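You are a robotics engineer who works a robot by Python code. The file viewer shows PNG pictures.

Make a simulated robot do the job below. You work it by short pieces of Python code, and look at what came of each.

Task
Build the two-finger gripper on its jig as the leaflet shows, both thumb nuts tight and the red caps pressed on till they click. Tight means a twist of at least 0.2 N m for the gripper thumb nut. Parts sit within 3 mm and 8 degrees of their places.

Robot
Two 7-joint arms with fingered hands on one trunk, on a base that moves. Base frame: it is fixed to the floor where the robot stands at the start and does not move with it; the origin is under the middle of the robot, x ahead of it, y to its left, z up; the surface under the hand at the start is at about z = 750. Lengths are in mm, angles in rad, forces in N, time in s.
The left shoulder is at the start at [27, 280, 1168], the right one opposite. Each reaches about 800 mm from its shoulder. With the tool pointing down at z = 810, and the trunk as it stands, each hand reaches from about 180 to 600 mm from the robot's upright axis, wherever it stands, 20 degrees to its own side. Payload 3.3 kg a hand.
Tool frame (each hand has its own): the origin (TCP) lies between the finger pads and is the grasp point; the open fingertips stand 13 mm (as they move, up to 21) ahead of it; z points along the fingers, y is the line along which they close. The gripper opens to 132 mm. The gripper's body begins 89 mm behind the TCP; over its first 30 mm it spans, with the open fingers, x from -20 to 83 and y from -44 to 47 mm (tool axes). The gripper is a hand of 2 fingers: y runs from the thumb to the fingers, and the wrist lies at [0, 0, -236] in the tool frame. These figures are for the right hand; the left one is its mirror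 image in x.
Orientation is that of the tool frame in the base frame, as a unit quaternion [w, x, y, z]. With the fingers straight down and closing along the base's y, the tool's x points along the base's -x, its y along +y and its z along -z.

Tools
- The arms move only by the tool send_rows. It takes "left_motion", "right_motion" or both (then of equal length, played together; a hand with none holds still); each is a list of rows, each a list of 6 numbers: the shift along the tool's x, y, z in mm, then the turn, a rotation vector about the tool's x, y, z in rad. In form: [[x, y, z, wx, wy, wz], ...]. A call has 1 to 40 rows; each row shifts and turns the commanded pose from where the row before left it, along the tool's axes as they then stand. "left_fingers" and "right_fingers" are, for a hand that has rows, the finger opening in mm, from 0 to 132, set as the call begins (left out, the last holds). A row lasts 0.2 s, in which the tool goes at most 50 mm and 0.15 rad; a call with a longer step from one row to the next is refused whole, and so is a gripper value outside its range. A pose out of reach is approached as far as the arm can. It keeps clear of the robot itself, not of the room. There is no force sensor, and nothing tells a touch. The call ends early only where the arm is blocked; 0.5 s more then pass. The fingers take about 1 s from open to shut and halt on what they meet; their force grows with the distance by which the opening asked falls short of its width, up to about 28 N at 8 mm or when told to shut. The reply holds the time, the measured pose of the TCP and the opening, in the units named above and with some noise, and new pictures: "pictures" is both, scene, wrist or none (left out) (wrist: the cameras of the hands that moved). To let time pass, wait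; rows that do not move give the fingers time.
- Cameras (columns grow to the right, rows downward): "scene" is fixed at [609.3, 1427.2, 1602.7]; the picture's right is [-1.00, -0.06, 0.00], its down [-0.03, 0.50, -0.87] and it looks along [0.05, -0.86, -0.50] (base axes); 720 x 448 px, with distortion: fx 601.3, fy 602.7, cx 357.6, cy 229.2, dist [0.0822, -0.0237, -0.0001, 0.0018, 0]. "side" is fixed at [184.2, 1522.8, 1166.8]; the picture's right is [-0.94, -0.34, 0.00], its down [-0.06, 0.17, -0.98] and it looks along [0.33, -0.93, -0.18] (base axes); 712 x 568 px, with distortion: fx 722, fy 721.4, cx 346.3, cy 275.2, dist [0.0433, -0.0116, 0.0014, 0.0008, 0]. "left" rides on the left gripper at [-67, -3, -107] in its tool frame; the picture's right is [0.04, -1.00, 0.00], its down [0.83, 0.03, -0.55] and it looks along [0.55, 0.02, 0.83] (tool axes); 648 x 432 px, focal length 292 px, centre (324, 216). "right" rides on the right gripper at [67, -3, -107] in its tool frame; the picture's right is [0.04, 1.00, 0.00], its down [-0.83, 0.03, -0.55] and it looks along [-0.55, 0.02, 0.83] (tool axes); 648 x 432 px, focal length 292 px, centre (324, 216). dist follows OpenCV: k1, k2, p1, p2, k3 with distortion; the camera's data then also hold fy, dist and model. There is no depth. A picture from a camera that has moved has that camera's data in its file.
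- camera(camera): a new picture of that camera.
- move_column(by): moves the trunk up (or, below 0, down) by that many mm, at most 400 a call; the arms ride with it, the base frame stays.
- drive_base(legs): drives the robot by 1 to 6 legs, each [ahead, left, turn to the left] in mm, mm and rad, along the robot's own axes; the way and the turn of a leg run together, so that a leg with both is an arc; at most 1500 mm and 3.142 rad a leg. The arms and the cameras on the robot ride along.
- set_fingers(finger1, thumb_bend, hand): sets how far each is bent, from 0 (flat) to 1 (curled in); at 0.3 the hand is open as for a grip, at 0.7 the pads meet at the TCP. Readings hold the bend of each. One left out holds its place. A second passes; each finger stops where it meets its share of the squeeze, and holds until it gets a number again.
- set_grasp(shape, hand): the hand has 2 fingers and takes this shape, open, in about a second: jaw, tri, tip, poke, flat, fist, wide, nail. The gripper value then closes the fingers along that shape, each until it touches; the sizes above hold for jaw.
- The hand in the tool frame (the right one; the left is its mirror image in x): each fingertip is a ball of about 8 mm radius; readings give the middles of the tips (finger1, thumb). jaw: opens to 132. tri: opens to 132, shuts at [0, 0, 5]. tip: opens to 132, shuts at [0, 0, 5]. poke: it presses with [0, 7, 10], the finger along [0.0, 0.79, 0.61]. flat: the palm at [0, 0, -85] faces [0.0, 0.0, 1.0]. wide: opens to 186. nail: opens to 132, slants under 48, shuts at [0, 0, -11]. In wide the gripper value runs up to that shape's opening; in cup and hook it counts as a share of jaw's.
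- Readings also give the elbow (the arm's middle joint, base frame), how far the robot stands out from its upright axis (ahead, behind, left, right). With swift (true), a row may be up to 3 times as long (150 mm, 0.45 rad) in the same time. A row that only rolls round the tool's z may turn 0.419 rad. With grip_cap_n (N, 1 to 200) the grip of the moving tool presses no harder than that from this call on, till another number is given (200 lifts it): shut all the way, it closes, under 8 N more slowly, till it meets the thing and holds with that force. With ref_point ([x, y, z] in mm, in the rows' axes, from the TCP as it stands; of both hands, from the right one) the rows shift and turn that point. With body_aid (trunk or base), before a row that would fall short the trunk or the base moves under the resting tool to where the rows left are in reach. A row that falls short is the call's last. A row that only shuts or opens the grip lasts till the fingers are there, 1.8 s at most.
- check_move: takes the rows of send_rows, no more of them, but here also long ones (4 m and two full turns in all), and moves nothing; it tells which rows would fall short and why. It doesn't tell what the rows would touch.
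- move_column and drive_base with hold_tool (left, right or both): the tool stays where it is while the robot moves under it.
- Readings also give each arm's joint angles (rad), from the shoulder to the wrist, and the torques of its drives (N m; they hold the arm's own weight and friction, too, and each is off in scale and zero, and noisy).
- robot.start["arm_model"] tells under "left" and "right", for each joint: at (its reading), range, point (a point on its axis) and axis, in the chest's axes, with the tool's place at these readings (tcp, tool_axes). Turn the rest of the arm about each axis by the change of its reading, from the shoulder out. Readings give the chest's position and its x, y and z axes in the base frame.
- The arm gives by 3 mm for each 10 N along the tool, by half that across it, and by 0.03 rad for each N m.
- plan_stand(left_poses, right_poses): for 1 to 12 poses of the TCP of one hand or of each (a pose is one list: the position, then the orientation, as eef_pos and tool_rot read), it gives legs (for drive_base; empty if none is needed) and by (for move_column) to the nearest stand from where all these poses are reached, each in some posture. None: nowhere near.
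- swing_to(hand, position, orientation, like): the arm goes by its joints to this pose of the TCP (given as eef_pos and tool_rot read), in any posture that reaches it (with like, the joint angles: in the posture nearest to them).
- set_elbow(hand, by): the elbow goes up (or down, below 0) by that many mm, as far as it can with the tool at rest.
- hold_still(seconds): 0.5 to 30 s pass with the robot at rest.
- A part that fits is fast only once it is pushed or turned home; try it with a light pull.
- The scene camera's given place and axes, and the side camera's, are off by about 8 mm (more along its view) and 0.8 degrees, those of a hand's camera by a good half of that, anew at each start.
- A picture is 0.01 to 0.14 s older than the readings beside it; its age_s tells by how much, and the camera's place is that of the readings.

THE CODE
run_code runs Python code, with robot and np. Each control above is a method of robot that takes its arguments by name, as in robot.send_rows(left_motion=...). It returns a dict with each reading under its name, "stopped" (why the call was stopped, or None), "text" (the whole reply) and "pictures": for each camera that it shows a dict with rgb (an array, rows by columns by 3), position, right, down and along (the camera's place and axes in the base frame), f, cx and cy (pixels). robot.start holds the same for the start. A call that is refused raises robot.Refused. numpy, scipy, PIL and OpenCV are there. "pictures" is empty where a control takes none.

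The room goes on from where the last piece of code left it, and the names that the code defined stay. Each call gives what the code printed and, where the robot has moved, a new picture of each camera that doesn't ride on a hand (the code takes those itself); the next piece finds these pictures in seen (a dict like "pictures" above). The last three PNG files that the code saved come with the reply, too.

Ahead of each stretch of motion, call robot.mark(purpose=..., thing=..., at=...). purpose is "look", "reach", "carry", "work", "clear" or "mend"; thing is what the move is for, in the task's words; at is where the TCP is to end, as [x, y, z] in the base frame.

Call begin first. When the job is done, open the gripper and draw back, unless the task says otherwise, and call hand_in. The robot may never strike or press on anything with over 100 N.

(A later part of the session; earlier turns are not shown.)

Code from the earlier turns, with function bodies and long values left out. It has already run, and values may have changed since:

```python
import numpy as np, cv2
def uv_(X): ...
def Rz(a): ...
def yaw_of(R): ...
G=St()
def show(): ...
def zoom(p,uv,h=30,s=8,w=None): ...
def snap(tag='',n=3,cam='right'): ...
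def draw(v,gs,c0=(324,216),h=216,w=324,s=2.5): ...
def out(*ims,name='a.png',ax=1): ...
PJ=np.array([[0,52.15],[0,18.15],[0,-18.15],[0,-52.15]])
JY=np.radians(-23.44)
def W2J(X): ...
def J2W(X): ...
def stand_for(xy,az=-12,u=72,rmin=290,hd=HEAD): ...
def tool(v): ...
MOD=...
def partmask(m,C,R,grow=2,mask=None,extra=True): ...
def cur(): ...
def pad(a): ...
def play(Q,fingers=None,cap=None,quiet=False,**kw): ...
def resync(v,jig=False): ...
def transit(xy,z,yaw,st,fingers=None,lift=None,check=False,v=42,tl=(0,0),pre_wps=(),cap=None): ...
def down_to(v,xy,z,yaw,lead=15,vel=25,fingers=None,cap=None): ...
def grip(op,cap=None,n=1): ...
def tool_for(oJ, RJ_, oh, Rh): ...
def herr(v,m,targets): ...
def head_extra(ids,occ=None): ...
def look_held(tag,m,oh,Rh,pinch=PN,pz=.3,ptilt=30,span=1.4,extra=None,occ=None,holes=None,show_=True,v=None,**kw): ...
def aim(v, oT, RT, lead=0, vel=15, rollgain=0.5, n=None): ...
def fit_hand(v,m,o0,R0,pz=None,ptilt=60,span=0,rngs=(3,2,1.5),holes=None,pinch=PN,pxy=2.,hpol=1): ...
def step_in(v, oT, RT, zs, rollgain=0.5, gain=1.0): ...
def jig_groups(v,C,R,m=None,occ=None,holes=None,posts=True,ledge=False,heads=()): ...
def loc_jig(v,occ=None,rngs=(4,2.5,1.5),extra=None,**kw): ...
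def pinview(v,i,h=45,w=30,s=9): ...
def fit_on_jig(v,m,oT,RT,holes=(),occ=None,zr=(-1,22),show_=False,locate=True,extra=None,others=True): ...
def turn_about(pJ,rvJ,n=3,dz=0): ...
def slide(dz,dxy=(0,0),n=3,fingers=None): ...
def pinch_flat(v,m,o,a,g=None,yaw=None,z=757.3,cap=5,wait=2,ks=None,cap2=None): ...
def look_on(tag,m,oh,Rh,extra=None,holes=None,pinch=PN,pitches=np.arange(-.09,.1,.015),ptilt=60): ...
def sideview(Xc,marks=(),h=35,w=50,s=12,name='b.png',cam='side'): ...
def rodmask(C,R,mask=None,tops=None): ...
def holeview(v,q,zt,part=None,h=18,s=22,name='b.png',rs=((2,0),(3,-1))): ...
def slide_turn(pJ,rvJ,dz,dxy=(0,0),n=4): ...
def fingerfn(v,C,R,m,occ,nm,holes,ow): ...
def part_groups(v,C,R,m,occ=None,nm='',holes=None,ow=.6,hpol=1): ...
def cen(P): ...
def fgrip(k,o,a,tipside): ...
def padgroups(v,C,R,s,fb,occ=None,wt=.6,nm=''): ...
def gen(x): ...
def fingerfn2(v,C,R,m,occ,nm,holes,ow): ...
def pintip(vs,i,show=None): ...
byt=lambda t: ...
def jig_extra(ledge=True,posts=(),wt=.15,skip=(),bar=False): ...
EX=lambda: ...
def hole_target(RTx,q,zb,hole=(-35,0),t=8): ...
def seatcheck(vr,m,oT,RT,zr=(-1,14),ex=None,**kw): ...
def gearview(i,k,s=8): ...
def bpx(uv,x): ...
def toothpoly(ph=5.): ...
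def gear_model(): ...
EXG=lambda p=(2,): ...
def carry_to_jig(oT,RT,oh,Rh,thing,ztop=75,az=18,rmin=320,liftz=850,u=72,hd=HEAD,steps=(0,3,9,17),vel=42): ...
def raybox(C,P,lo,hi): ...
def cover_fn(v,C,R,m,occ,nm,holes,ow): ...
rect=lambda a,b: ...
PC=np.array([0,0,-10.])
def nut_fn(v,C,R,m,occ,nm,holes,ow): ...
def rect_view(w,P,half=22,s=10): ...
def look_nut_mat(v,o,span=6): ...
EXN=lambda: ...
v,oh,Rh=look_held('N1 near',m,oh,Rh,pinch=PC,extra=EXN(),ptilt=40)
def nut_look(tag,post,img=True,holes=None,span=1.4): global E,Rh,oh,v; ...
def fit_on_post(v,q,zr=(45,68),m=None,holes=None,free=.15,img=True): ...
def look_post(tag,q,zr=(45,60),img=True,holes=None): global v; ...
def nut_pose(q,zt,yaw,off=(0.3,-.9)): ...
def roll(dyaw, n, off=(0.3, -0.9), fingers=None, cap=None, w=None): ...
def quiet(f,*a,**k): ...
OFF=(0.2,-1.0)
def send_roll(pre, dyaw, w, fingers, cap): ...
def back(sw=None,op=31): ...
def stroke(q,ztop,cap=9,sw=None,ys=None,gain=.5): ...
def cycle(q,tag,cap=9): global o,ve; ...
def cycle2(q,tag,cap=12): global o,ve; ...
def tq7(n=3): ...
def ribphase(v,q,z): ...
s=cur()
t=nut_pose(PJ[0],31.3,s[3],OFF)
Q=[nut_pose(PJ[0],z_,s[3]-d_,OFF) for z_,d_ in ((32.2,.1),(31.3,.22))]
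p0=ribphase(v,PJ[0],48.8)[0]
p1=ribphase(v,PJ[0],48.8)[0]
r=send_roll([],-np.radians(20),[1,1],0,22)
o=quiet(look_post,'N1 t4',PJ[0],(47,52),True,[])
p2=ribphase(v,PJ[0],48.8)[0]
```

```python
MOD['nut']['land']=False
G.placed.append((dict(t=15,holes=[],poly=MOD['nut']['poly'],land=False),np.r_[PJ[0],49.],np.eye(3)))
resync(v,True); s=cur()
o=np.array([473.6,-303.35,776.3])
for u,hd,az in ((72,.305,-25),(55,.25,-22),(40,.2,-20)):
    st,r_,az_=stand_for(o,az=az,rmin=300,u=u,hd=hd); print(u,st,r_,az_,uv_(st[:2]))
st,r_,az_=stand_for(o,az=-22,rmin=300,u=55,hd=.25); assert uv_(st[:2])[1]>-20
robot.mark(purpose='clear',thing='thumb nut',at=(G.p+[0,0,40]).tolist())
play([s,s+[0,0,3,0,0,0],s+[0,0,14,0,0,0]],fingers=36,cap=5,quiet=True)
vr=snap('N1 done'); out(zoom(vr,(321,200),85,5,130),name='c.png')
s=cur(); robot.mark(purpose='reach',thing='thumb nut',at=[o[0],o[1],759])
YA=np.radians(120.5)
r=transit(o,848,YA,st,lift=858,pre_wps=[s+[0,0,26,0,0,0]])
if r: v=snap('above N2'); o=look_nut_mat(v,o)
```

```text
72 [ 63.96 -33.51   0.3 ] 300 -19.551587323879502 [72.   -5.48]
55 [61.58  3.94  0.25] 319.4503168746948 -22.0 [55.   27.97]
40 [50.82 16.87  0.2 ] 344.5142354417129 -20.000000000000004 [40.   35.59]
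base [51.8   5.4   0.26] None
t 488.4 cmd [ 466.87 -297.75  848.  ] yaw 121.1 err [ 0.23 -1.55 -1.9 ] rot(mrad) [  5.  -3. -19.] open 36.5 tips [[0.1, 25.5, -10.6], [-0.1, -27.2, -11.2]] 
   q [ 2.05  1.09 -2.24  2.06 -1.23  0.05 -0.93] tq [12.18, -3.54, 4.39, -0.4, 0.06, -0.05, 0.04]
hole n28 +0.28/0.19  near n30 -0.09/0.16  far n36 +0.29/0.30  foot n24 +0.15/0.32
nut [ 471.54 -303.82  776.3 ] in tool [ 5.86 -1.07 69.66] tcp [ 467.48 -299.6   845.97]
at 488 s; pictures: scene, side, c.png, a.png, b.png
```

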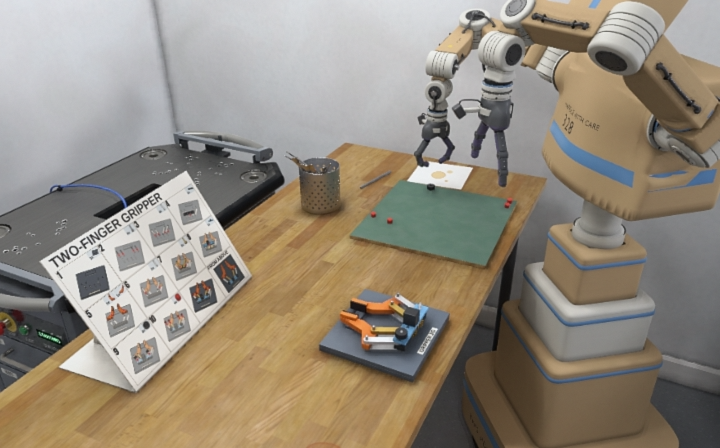

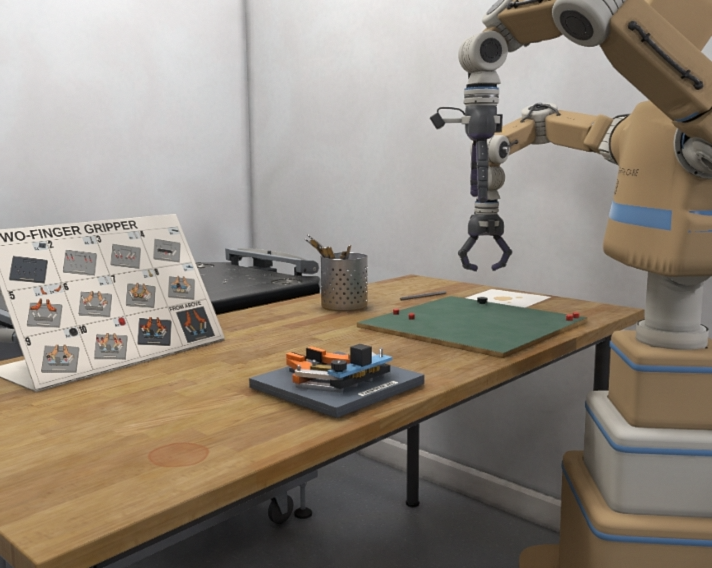

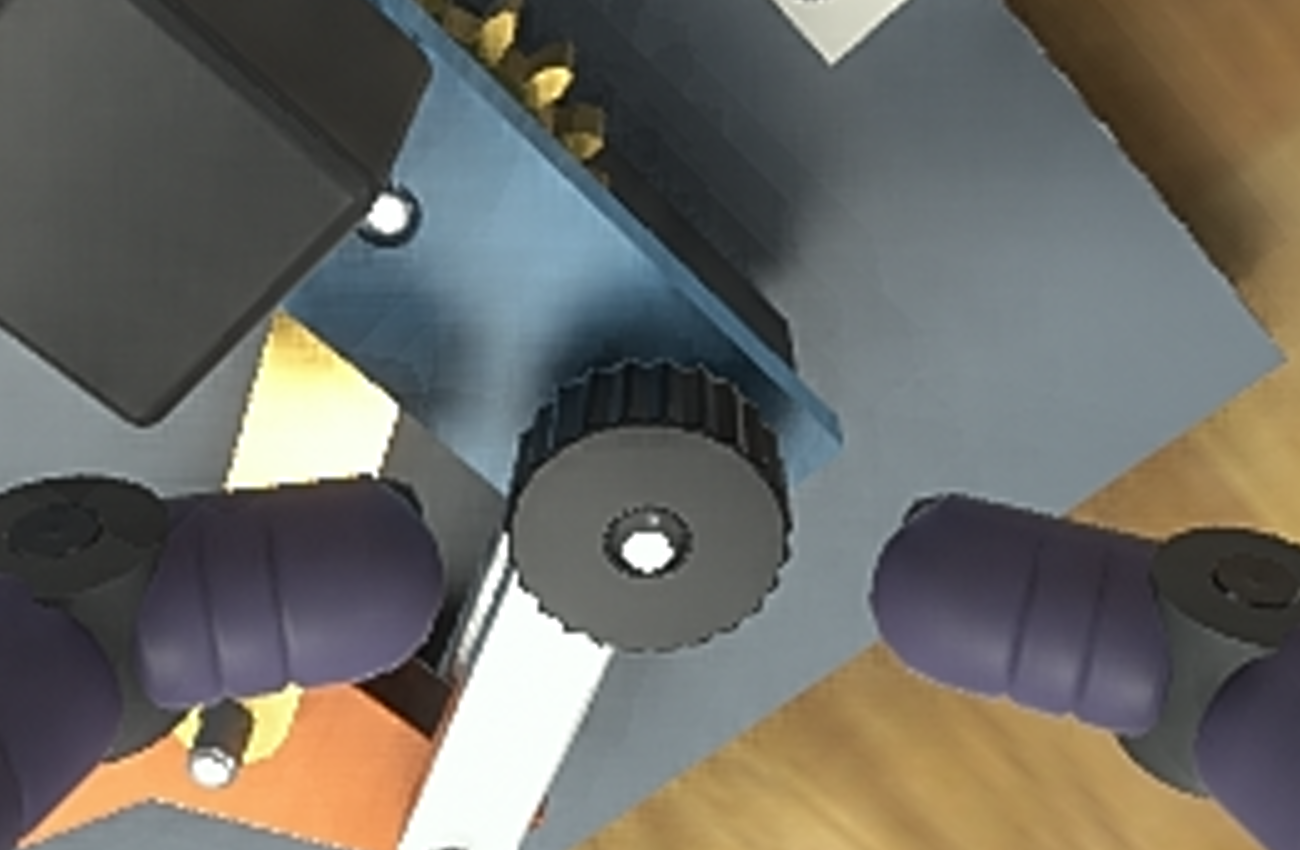

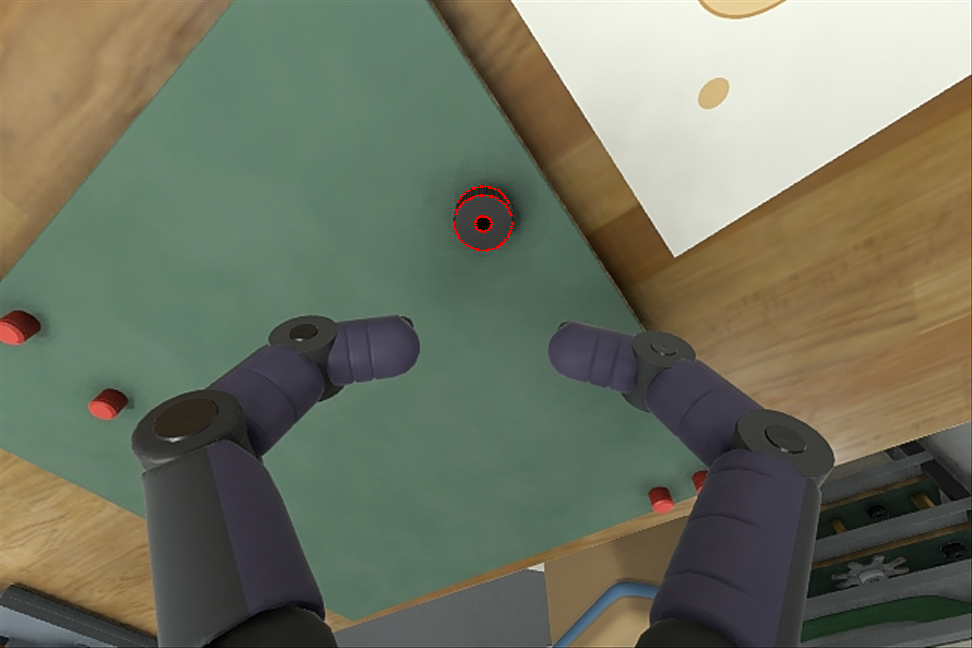

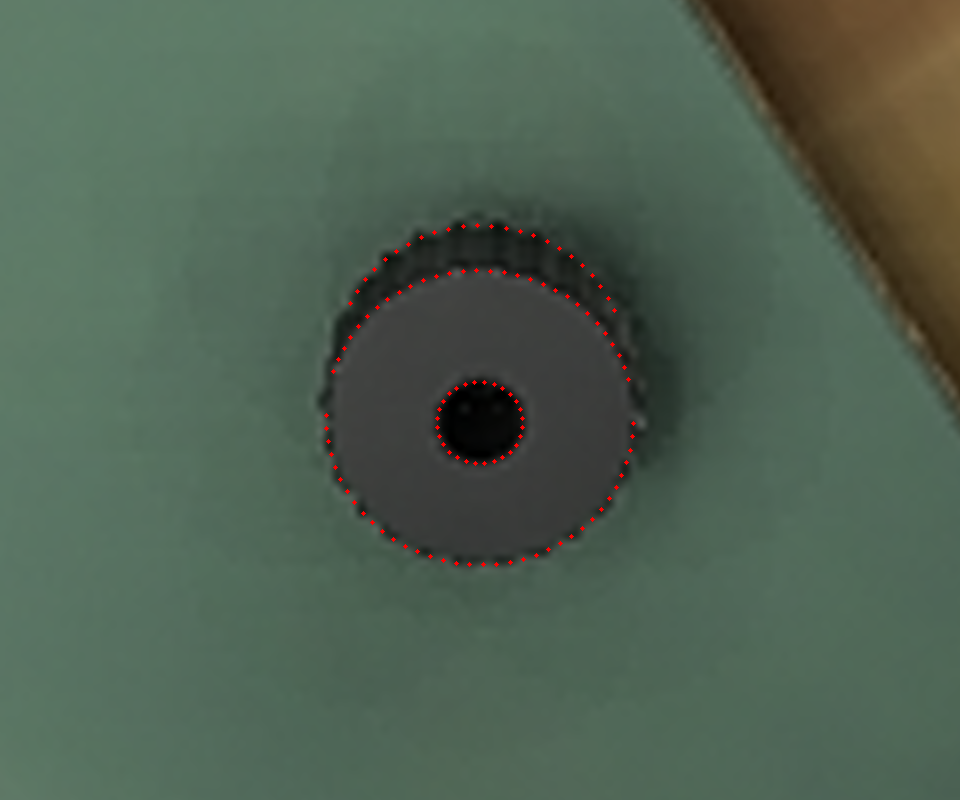

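```python
ty=np.array([-np.sin(YA),np.cos(YA),0]); m=MOD['nut']
down_to(v,o+.6*ty,772,YA)
v=snap('N2 low'); o=look_nut_mat(v,o,3.5)
w=byt('N1 done'); C0,R0=W2J(w['C']),Rz(JY).T@w['Rw']; mk=np.zeros((432,648),np.uint8); G.curv=w; G.heldmask=mk.copy()
for mm,po,pR in G.placed: partmask(mm,pR.T@(C0-po),pR.T@R0,5,mk)
G.curocc=mk; quiet(loc_jig,w,occ=mk,extra=EXN()); print('ribs held / let go',p2,ribphase(w,PJ[0],48.8))
```

```text
t 490.5 cmd [ 471.03 -304.13  772.  ] yaw 120.5 err [0.77 0.13 1.1 ] rot(mrad) [ 4. -5.  0.] open 36.5 tips [[0.1, 25.5, -10.6], [-0.1, -27.2, -11.2]] 
   q [ 1.74  1.08 -2.15  1.92 -1.11 -0.1  -1.05] tq [13.5, -1.55, 4.02, 0.99, -0.02, -0.08, -0.01]
hole n28 +0.19/0.19  near n30 -0.02/0.15  far n36 -0.05/0.53  foot n24 -0.18/0.70
nut [ 472.01 -303.6   776.3 ] in tool [-0.59 -0.89 -3.1 ] tcp [ 471.55 -304.56  773.19]
ribs held / let go 1.452296389795145 (np.float64(2.4479234870145627), np.float64(16.039950120804964))
at 491 s; pictures: scene, side, a.png, b.png
```

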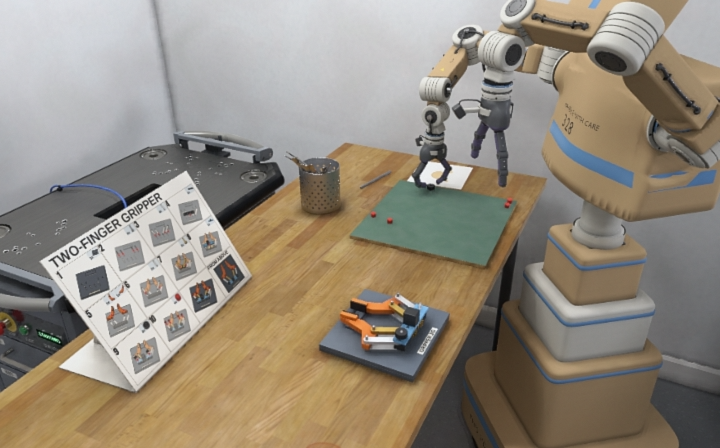

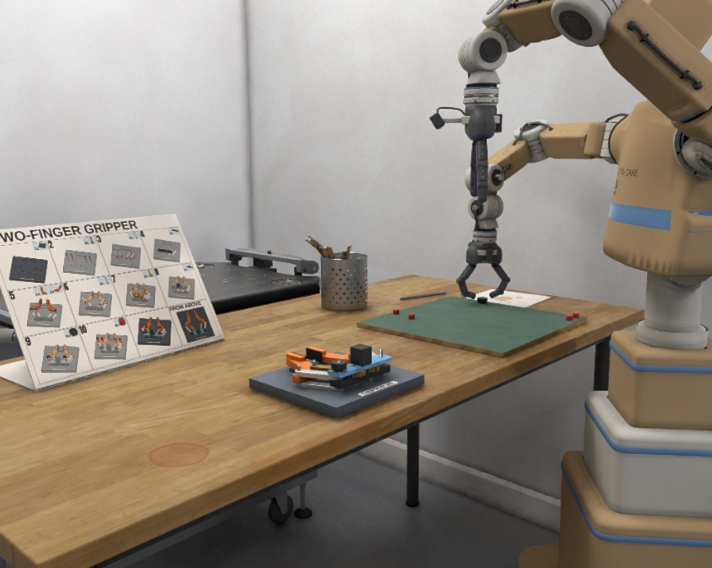

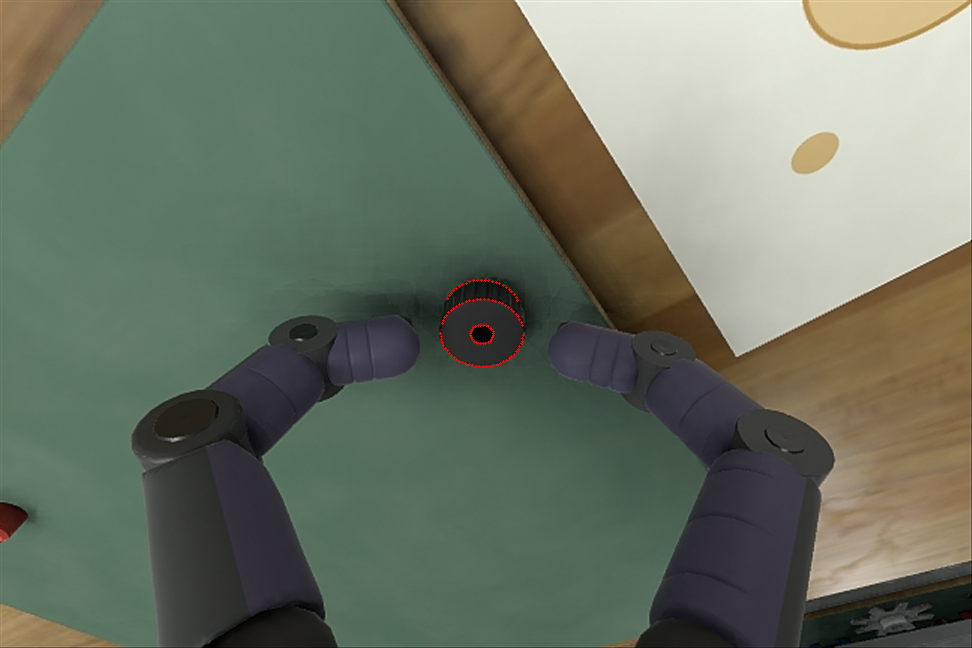

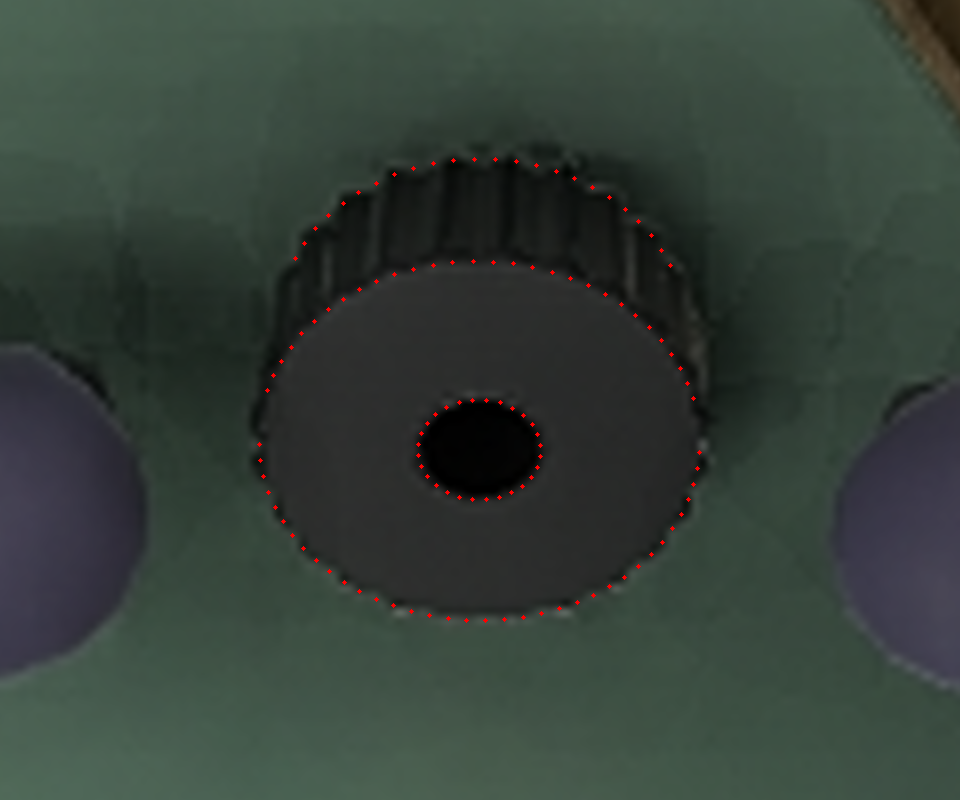

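```python
resync(v); s=cur(); g=o+.9*ty; g[:2]=s[:2]+.5*(g[:2]-s[:2]); t=np.r_[g[:2],758.9,YA,0,0]
play([np.r_[t[:2],s[2]+(t[2]-s[2])*k,t[3:]] for k in (.2,.55,.85,1)])
grip(0,5); grip(0,9,2)
vg=snap('N2 gripped'); o=look_nut_mat(vg,o,2.8); tp,tR=tool(vg); oh,Rh=tR.T@(o-tp),tR.T@Rz(YA)
G.zp=(oh[2],.5); oh,Rh=fit_hand(vg,m,oh,Rh,pinch=PC,ptilt=30)
assert 18<G.last['right_opening']<25 and abs(oh[0])<2.5
G.zp=(oh[2],.4)
oT,RT=np.r_[PJ[3],49.1],Rz(YA-JY)
r=carry_to_jig(oT,RT,oh,Rh,'thumb nut',ztop=92,liftz=852,az=18,rmin=315,u=60)
if r:
    v,oh,Rh=look_held('N2 above jig',m,oh,Rh,pinch=PC,extra=EXN(),ptilt=40)
    E=herr(v,m,[PJ[3]]); out(draw(v,v['pgs'],(321,232),50,60,8),name='b.png')
```

```text
t 491.6 cmd [ 471.39 -304.31  758.9 ] yaw 120.5 err [-1.99  0.01  0.2 ] rot(mrad) [1. 6. 3.] open 37.0 tips [[0.1, 25.5, -10.6], [-0.1, -27.2, -11.2]] 
   q [ 1.69  1.06 -2.16  1.89 -1.07 -0.11 -1.07] tq [11.14, -1.69, 3.99, 1.11, 0.28, 0.03, -0.04]
t 492.3 cmd [ 471.39 -304.31  758.9 ] yaw 120.5 err [-0.59  1.01  0.5 ] rot(mrad) [5. 4. 3.] open 27.2 tips [[0.1, 19.2, -10.5], [-0.3, -21.8, -11.4]] 
   q [ 1.69  1.06 -2.16  1.89 -1.07 -0.11 -1.07] tq [10.93, -0.96, 3.23, 1.59, -0.31, 0.11, -0.04]
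t 493.2 cmd [ 471.39 -304.31  758.9 ] yaw 120.5 err [-0.69  0.91 -0.5 ] rot(mrad) [3. 5. 3.] open 21.4 tips [[0.1, 16.0, -11.5], [-0.3, -20.2, -11.9]] 
   q [ 1.69  1.06 -2.16  1.89 -1.07 -0.11 -1.07] tq [12.24, -1.05, 3.65, 0.68, -0.27, -0.05, 0.02]
hole n28 +0.07/0.33  near n16 +0.30/0.24  far n25 -0.15/0.32  foot n23 +0.20/0.62
nut [ 472.49 -302.89  776.3 ] in tool [  0.51  -1.8  -17.72] tcp [ 470.6  -303.32  758.59]
hole n28 +0.02/0.29  near n17 +0.25/0.22  far n24 -0.19/0.20  foot n22 +0.00/0.51
in hand o [  0.77  -1.8  -18.04] zp -18.05 pitch -7 roll -9 change [ 0.27  0.1  -0.34] [-12.1   2.3   0.2]
stand [228.27 378.35   0.3 ] 315 34.28062053501884 q [533.1  366.78 843.95   2.11   0.01  -0.01]
base [234.3 385.9   0.3] None
t 499.8 cmd [539.02 371.89 843.95] yaw 120.2 err [-2.42  0.01 -0.25] rot(mrad) [-4.  3.  3.] open 20.5 tips [[0.4, 16.7, -10.2], [1.1, -20.9, -11.8]] 
   q [ 1.82  0.12 -1.9   2.08 -1.21  0.03  0.13] tq [15.09, 0.08, 4.08, 0.57, -0.02, -0.08, 0.06]
hole n28 +0.01/0.39  near n17 +0.08/0.26  far n26 +0.12/0.26  foot n24 -0.19/0.54
in hand o [  1.22  -1.33 -18.08] zp -18.06 pitch 1 roll 12 change [ 0.39  0.3  -0.01] [21.2 -8.1  0.3]
e-x n22 -0.01/0.07  e+y n18 +0.05/0.13  e-y n30 +0.02/0.09  lab n4 +0.01/0.12  ledge n7 +0.01/0.47  pl0 n15 +0.99/0.05  pl1 n2 -0.58/0.21  pl5 n72 -0.01/0.21  pl6 n42 +0.32/0.56  pl7 n42 +0.03/0.55  pl8 n49 -0.08/0.44  pl9 n45 +0.65/0.38  pl10 n56 +0.08/0.43  pl11 n39 +0.41/0.90
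jig fit d [ 0.27 -2.03 -0.25  5.08  0.36 -2.35] sd [0.24 0.18 0.12 0.86 1.11 0.61] 
  tcpJ [ -0.36 -48.42  73.77] tool-cmd [-2.91 -1.48 -0.18] [ 0.5  0.7 -0. ]
hole bottoms - pins: [[1.51, 4.19, 76.86]] tilt mrad [  9. -21.]
at 500 s; pictures: scene, side, a.png, b.png
```

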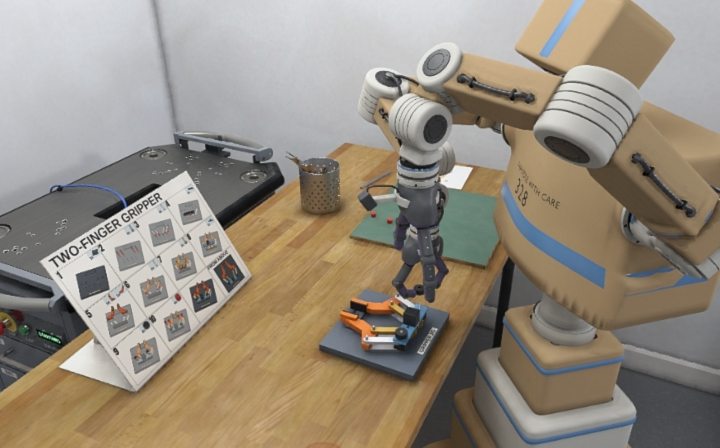

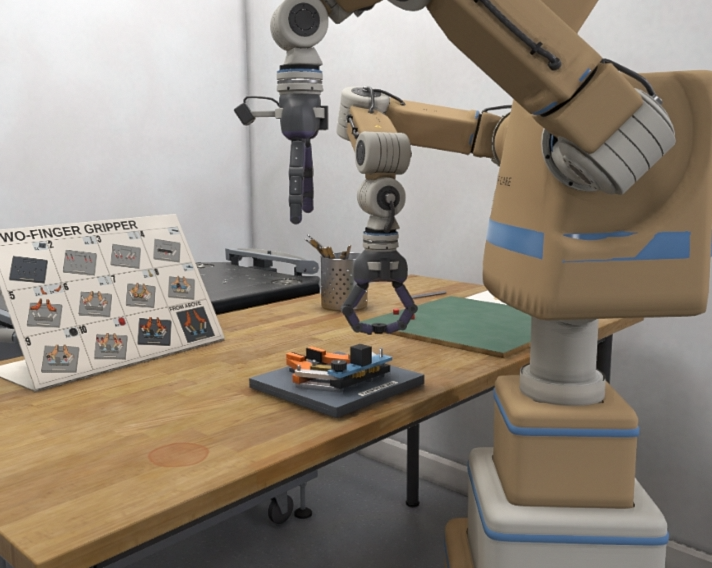

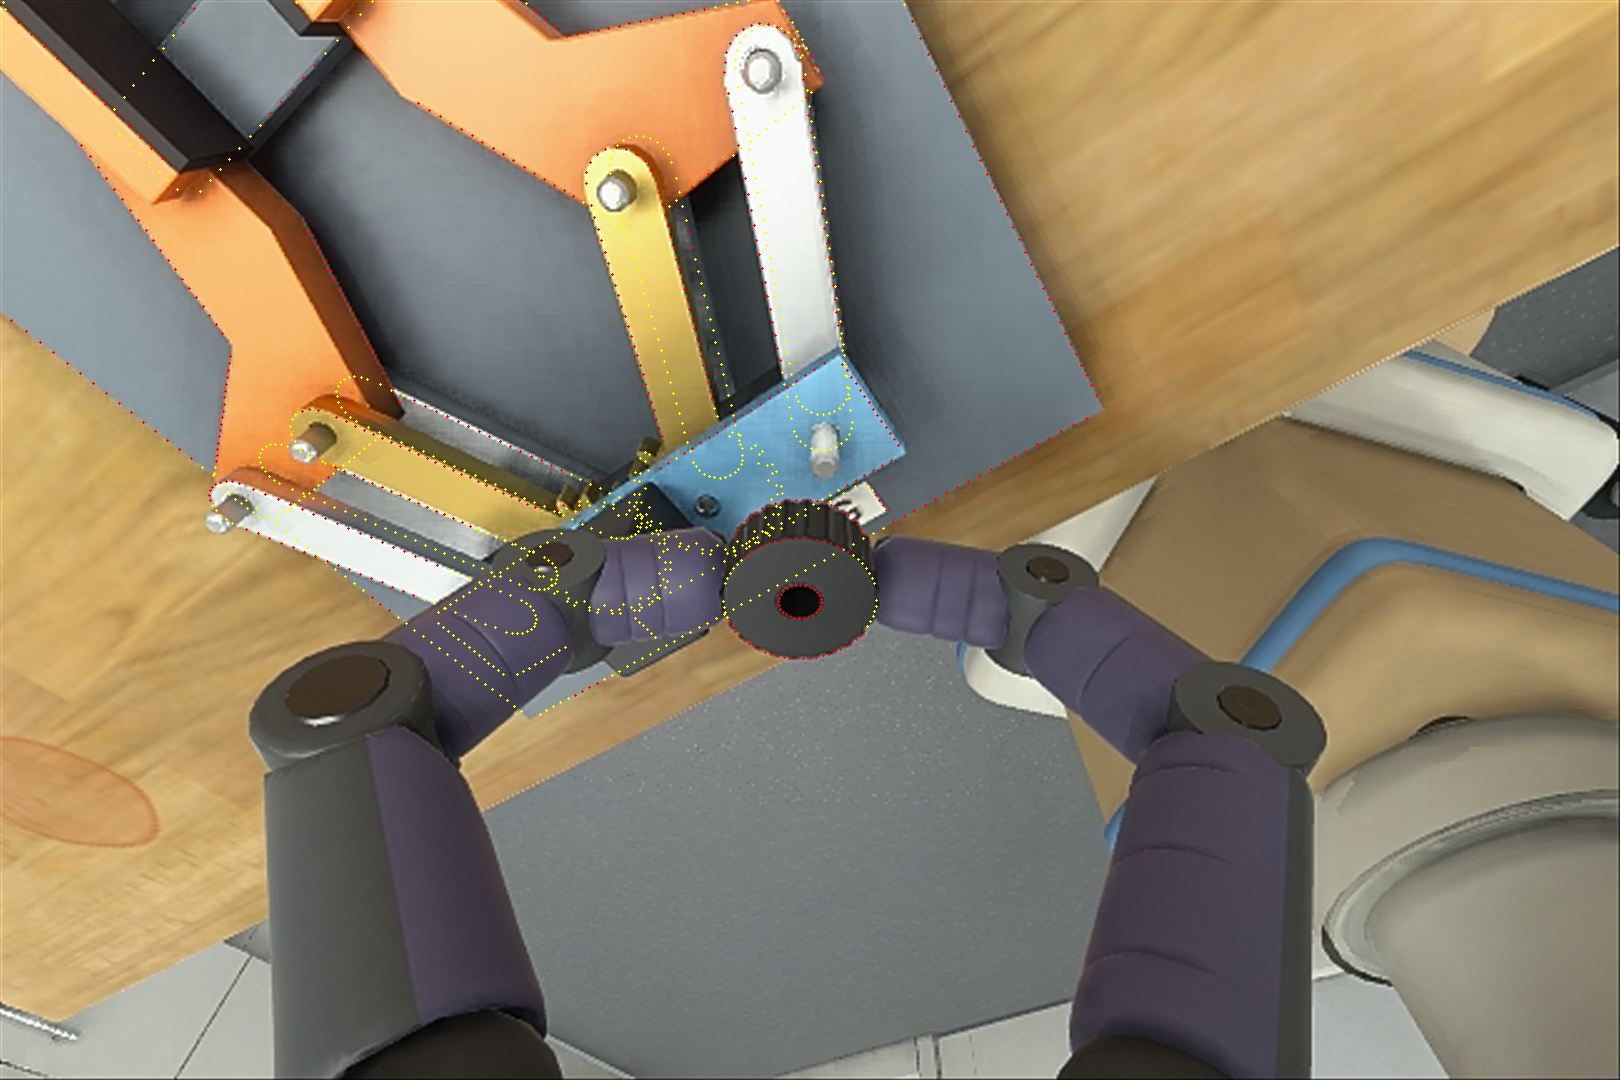

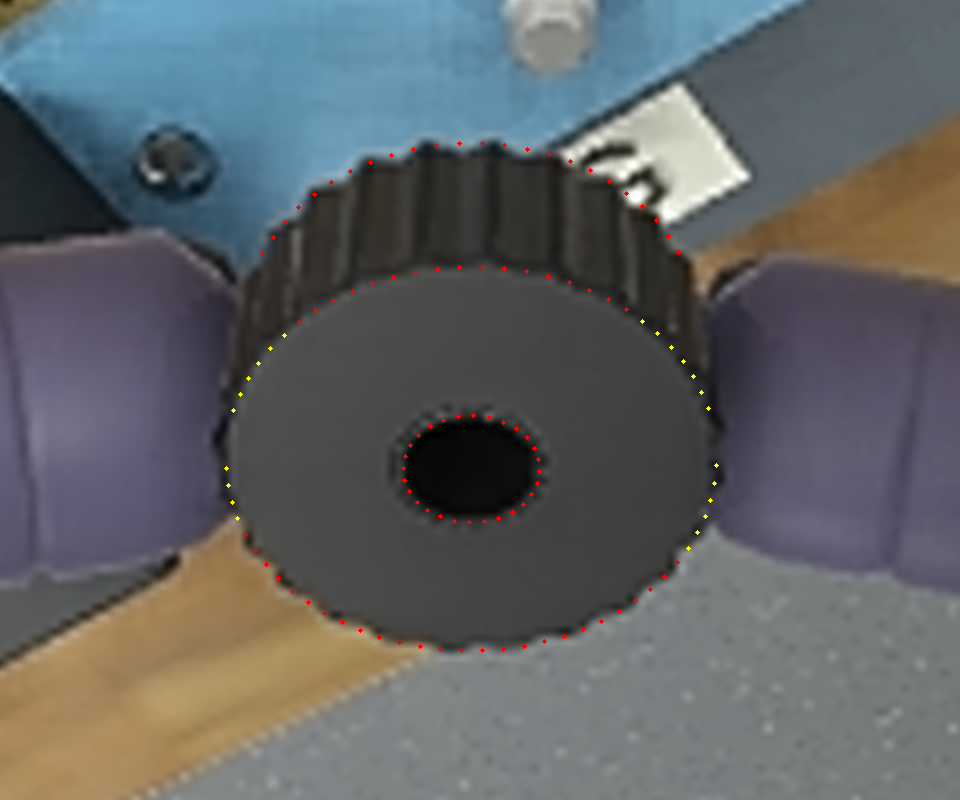

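```python
RT=Rz(np.radians(116)-JY)
aim(v,np.r_[PJ[3],67.6],RT,lead=12,vel=12,rollgain=.3)
nut_look('N2 near',PJ[3])
```

```text
t 501.4 cmd [533.28 367.35 819.52] yaw 116.2 err [ 1.82  1.85 -1.12] rot(mrad) [-7.  3.  3.] open 20.5 tips [[0.4, 16.7, -10.2], [1.1, -20.9, -11.8]] 
   q [ 1.76  0.1  -1.94  2.05 -1.2  -0.02  0.18] tq [15.36, 0.12, 4.08, 0.53, 0.01, 0.03, -0.06]
hole n27 +0.10/0.35  near n17 +0.12/0.15  far n26 +0.03/0.30  foot n24 -0.25/0.57
in hand o [  1.17  -1.29 -18.04] zp -18.03 pitch 6 roll 15 change [-0.09  0.01  0.03] [ 3.4 -5.  -0.1]
e-x n20 -0.01/0.08  e+y n10 +0.18/0.15  e-y n31 +0.01/0.14  ledge n8 +0.17/0.21  pl0 n10 +1.04/0.12  pl5 n57 -0.07/0.12  pl6 n56 +0.16/0.31  pl7 n27 +0.32/0.52  pl8 n48 -0.16/0.34  pl9 n32 +0.77/0.40  pl10 n56 +0.13/0.64  pl11 n27 +0.73/0.59
jig fit d [-0.01 -2.86  0.5   4.82  1.29 -2.66] sd [0.2  0.14 0.11 0.81 1.07 0.56] 
  tcpJ [ -0.89 -52.26  49.55] tool-cmd [ 0.82 -0.25  0.03] [-1.7  1.3  0.3]
hole bottoms - pins: [[0.91, 0.36, 52.6]] tilt mrad [  4. -16.]
at 501 s; pictures: scene, side, b.png
```

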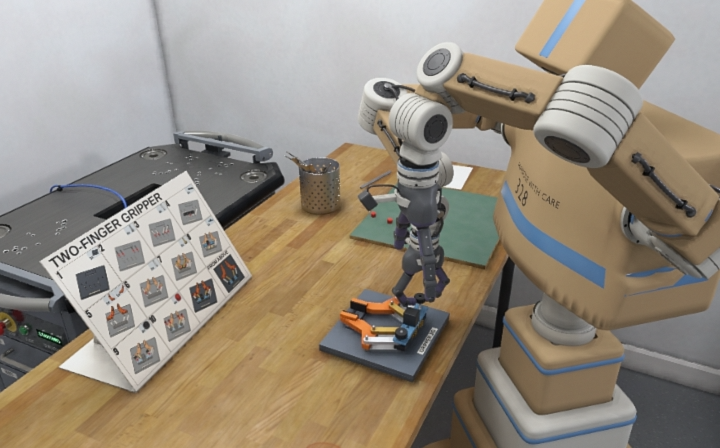

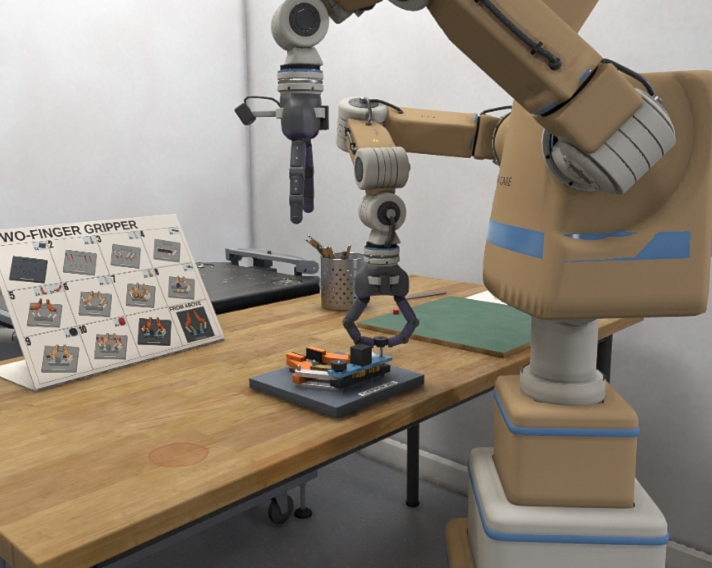

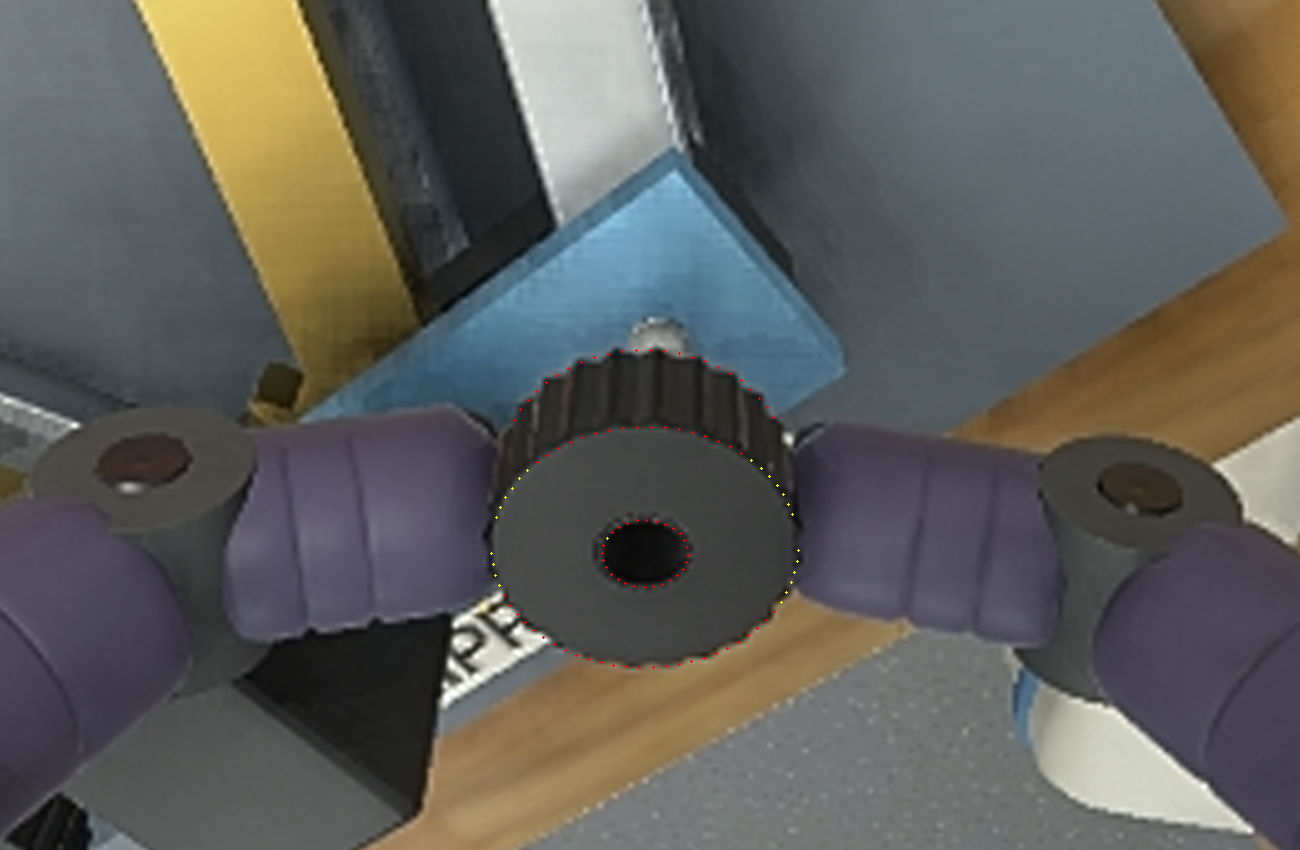

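```python
resync(v,True); s=cur(); d=Rz(JY)@np.r_[-.75*E[0,:2],0]
play([s+np.r_[d[:2],z_,0,0,0] for z_ in (-.8,-3,-5.5)])
nut_look('N2 enter',PJ[3])
```

```text
t 502.3 cmd [533.36 367.13 814.05] yaw 116.2 err [ 0.94  0.27 -0.35] rot(mrad) [-5.  1.  3.] open 20.5 tips [[0.4, 16.7, -10.2], [1.1, -20.9, -11.8]] 
   q [ 1.74  0.1  -1.94  2.04 -1.2  -0.04  0.18] tq [15.19, -0.86, 4.06, 0.62, 0.07, -0.08, -0.04]
hole n27 +0.13/0.50  near n17 +0.11/0.19  far n26 -0.04/0.56  foot n24 -0.38/0.53
in hand o [  1.1   -1.28 -17.96] zp -17.95 pitch 9 roll 17 change [-0.1  -0.    0.08] [ 2.  -3.2 -0.5]
e-x n20 -0.02/0.07  e+y n9 +0.14/0.09  e-y n30 +0.04/0.14  ledge n7 -0.02/0.27  pl0 n10 +1.14/0.17  pl1 n1 -1.03/0.00  pl5 n54 -0.08/0.17  pl6 n60 +0.13/0.58  pl7 n26 +0.23/0.55  pl8 n47 -0.19/0.32  pl9 n33 +0.91/0.38  pl10 n51 -0.04/0.58  pl11 n21 +0.90/1.02
jig fit d [-0.4  -1.79 -0.12  5.13  1.46 -3.08] sd [0.2  0.13 0.11 0.79 1.06 0.56] 
  tcpJ [ -1.37 -52.5   44.07] tool-cmd [ 0.2  -0.07  0.02] [ 0.1 -0.1 -0.4]
hole bottoms - pins: [[0.35, 0.2, 47.03]] tilt mrad [  7. -18.]
at 502 s; pictures: scene, side, b.png
```

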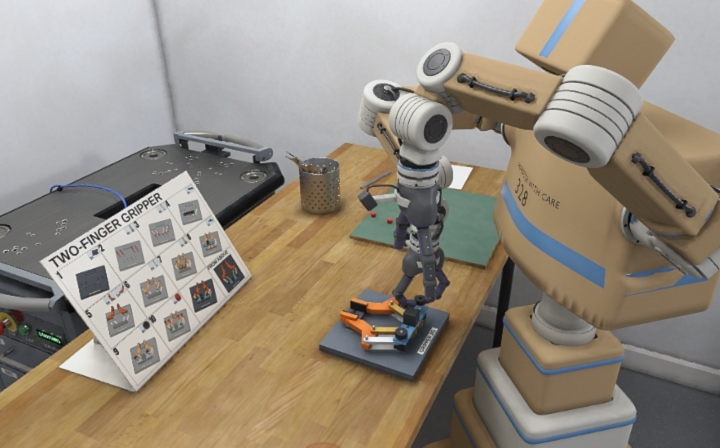

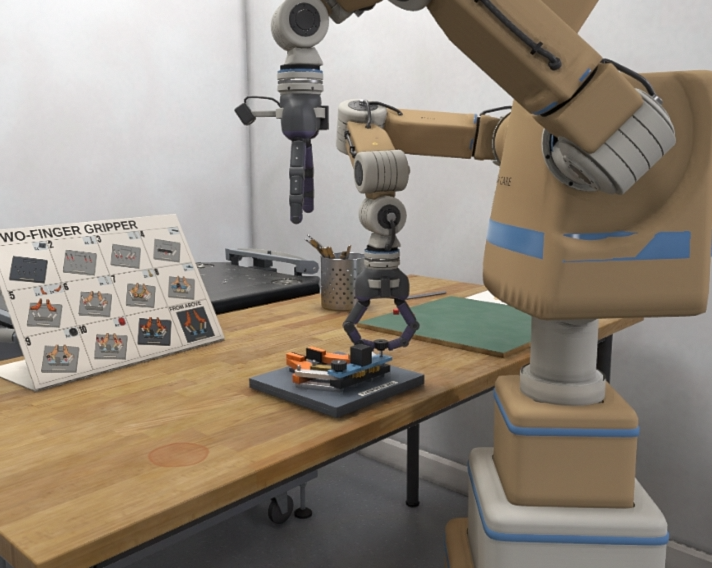

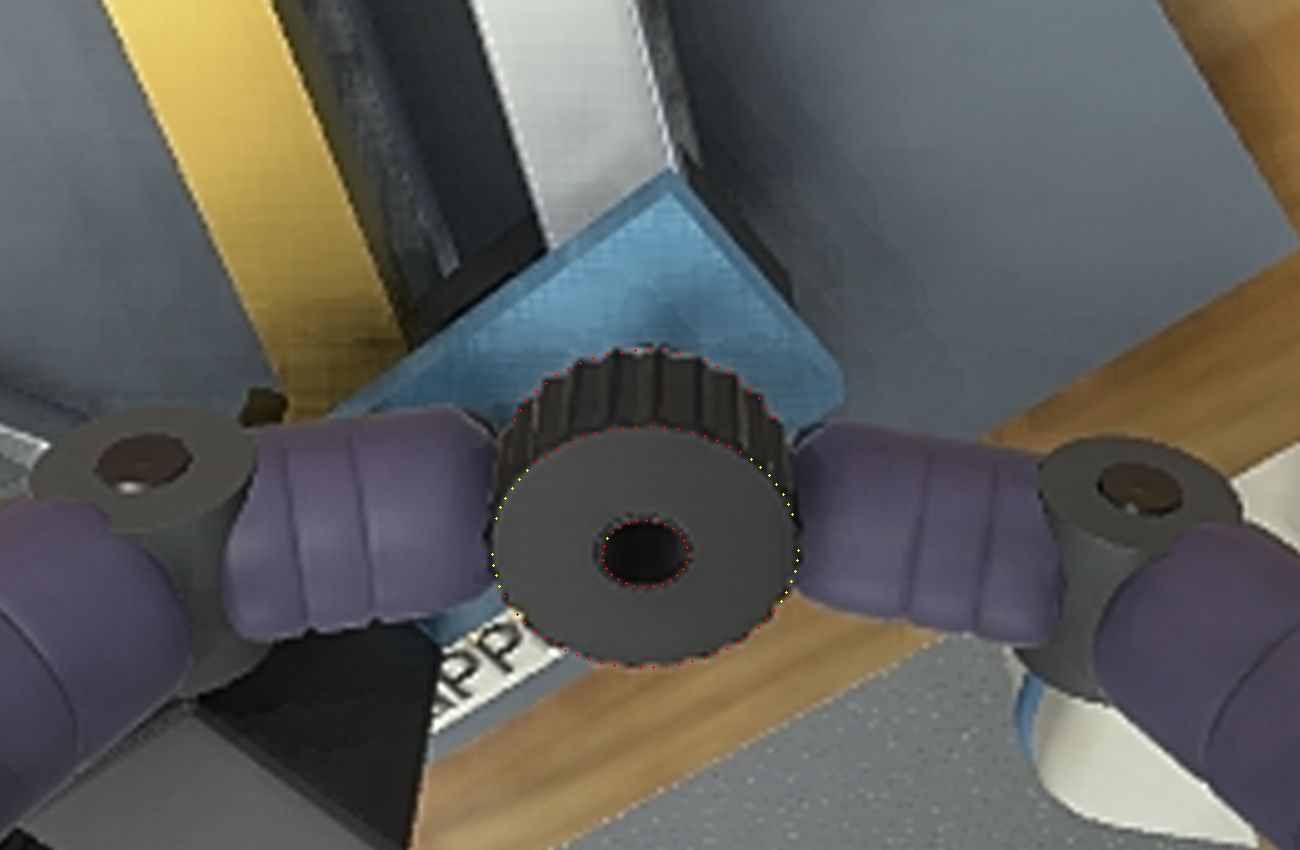

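```python
resync(v,True); slide(-9.2,(-.2,-.1),n=4)
o=look_post('N2 down',PJ[3],(50,58),holes=[])
```

```text
t 503.3 cmd [533.34 367.05 804.87] yaw 116.2 err [1.16 2.85 0.13] rot(mrad) [-6.  1.  3.] open 16.3 tips [[0.4, 13.9, -10.9], [-0.4, -19.1, -11.7]] 
   q [ 1.72  0.09 -1.96  2.03 -1.19 -0.06  0.17] tq [14.2, -1.09, 3.83, 0.74, 0.37, -0.06, -0.02]
e-x n17 -0.01/0.08  e+y n6 +0.18/0.08  e-y n30 +0.06/0.11  ledge n6 +0.16/0.15  pl0 n10 +1.15/0.12  pl5 n48 -0.14/0.16  pl6 n52 +0.11/0.35  pl7 n27 +0.15/0.66  pl8 n47 -0.23/0.43  pl9 n31 +1.02/0.33  pl10 n49 +0.08/0.68  pl11 n8 +0.02/1.19
jig fit d [-0.64 -3.91 -0.57  4.48  1.71 -3.7 ] sd [0.2  0.13 0.11 0.82 1.14 0.57] 
  tcpJ [ -2.34 -53.08  34.99] tool-cmd [-0.9  -0.13  0.12] [-0.5  0.1 -0.4]
near n13 +0.06/0.23  far n22 -0.02/0.29  foot n23 -0.30/0.56
on post: top z 52.75 dxy [-0.15 -0.03] tilt [1. 8.] sd 0.19 in tool [  1.14  -2.11 -17.76]
at 503 s; pictures: scene, side, b.png
```

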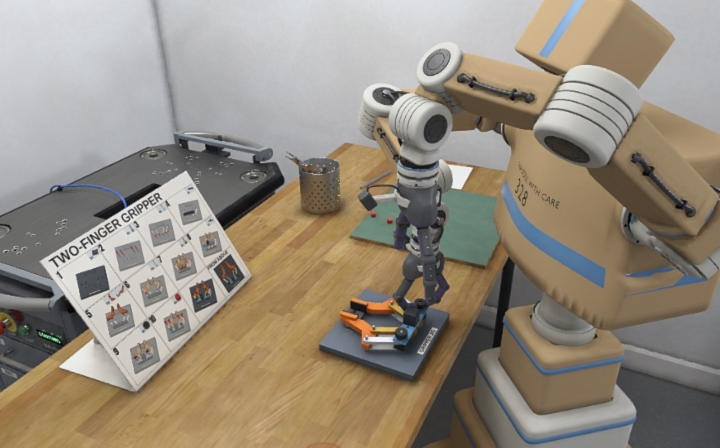

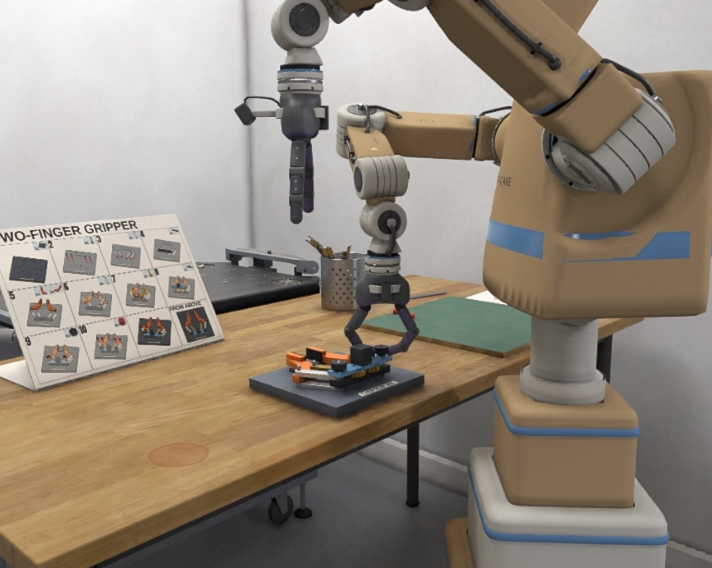

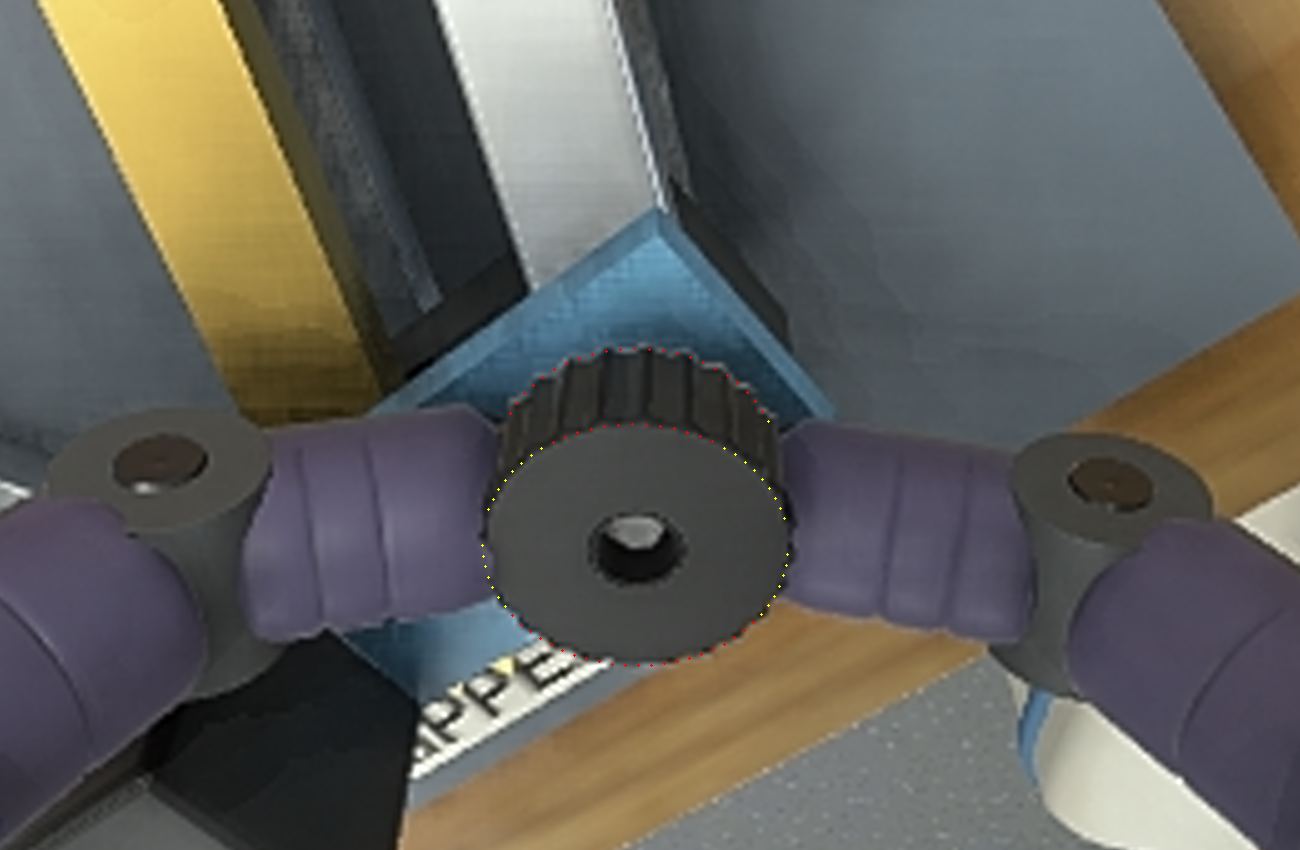

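```python
robot.mark(purpose='work',thing='thumb nut',at=J2W(np.r_[PJ[3],33]).tolist())
OFF=(-.3,-1.0); YS,SW=np.radians(121),np.radians(109)
resync(v,True); s=cur(); t=nut_pose(PJ[3],35.,s[3],OFF); t=s+(t-s)*.6
r=send_roll([t],-(s[3]-np.radians(13)),[.85,1,1,1,1],0,9); show()
r=back(np.radians(108),op=33)
z0=o[2]; o=quiet(look_post,'N2 c1',PJ[3],(50,55),True,[]); print(o,o[2]-z0,v['tRJ'].T@(o-v['tJ']),np.degrees(yaw_of(v['tRJ'])+JY))
if o[2]-z0<0:
    for k in range(5):
        if not cycle2(PJ[3],'N2 c%d'%(k+2),cap=10): break
```

```text
t 505.0 cmd [533.74 368.07 804.99] yaw 13.0 err [ 2.66  2.03 -0.89] rot(mrad) [-5. -4. -2.] open 16.3 tips [[-0.3, 14.5, -11.1], [-0.4, -19.1, -11.7]] 
   q [ 1.7   0.1  -1.94  2.01 -1.21 -0.07  1.96] tq [13.92, -1.13, 3.68, 2.02, 0.05, 0.74, 0.08]
[ -0.17 -52.31  52.59] -0.15473989151207945 [  0.42  -1.07 -18.28] 121.1766454067613
N2 c2 t 512 tq7 0.05 open 19.6 top z 52.32 (-0.28) in tool [ -0.7  -1.  -17.9] yaw 120.9 jig [-0.  -3.3  0.1]
N2 c3 t 517 tq7 -0.01 open 20.3 top z 52.00 (-0.32) in tool [ -0.7  -0.5 -17.2] yaw 121.1 jig [ 0.3 -2.2 -0.4]
N2 c4 t 521 tq7 0.13 open 20.4 top z 51.69 (-0.31) in tool [ -0.4  -0.5 -16.4] yaw 121.3 jig [-0.2 -3.   1.1]
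N2 c5 t 526 tq7 0.10 open 20.2 top z 51.45 (-0.24) in tool [ -0.2  -1.6 -18.3] yaw 120.9 jig [-0.3 -3.1 -0.9]
N2 c6 t 530 tq7 0.10 open 20.6 top z 51.13 (-0.32) in tool [ -0.2  -0.7 -16.7] yaw 120.9 jig [-1.  -2.9  0.1]
at 530 s; pictures: scene, side, b.png
```

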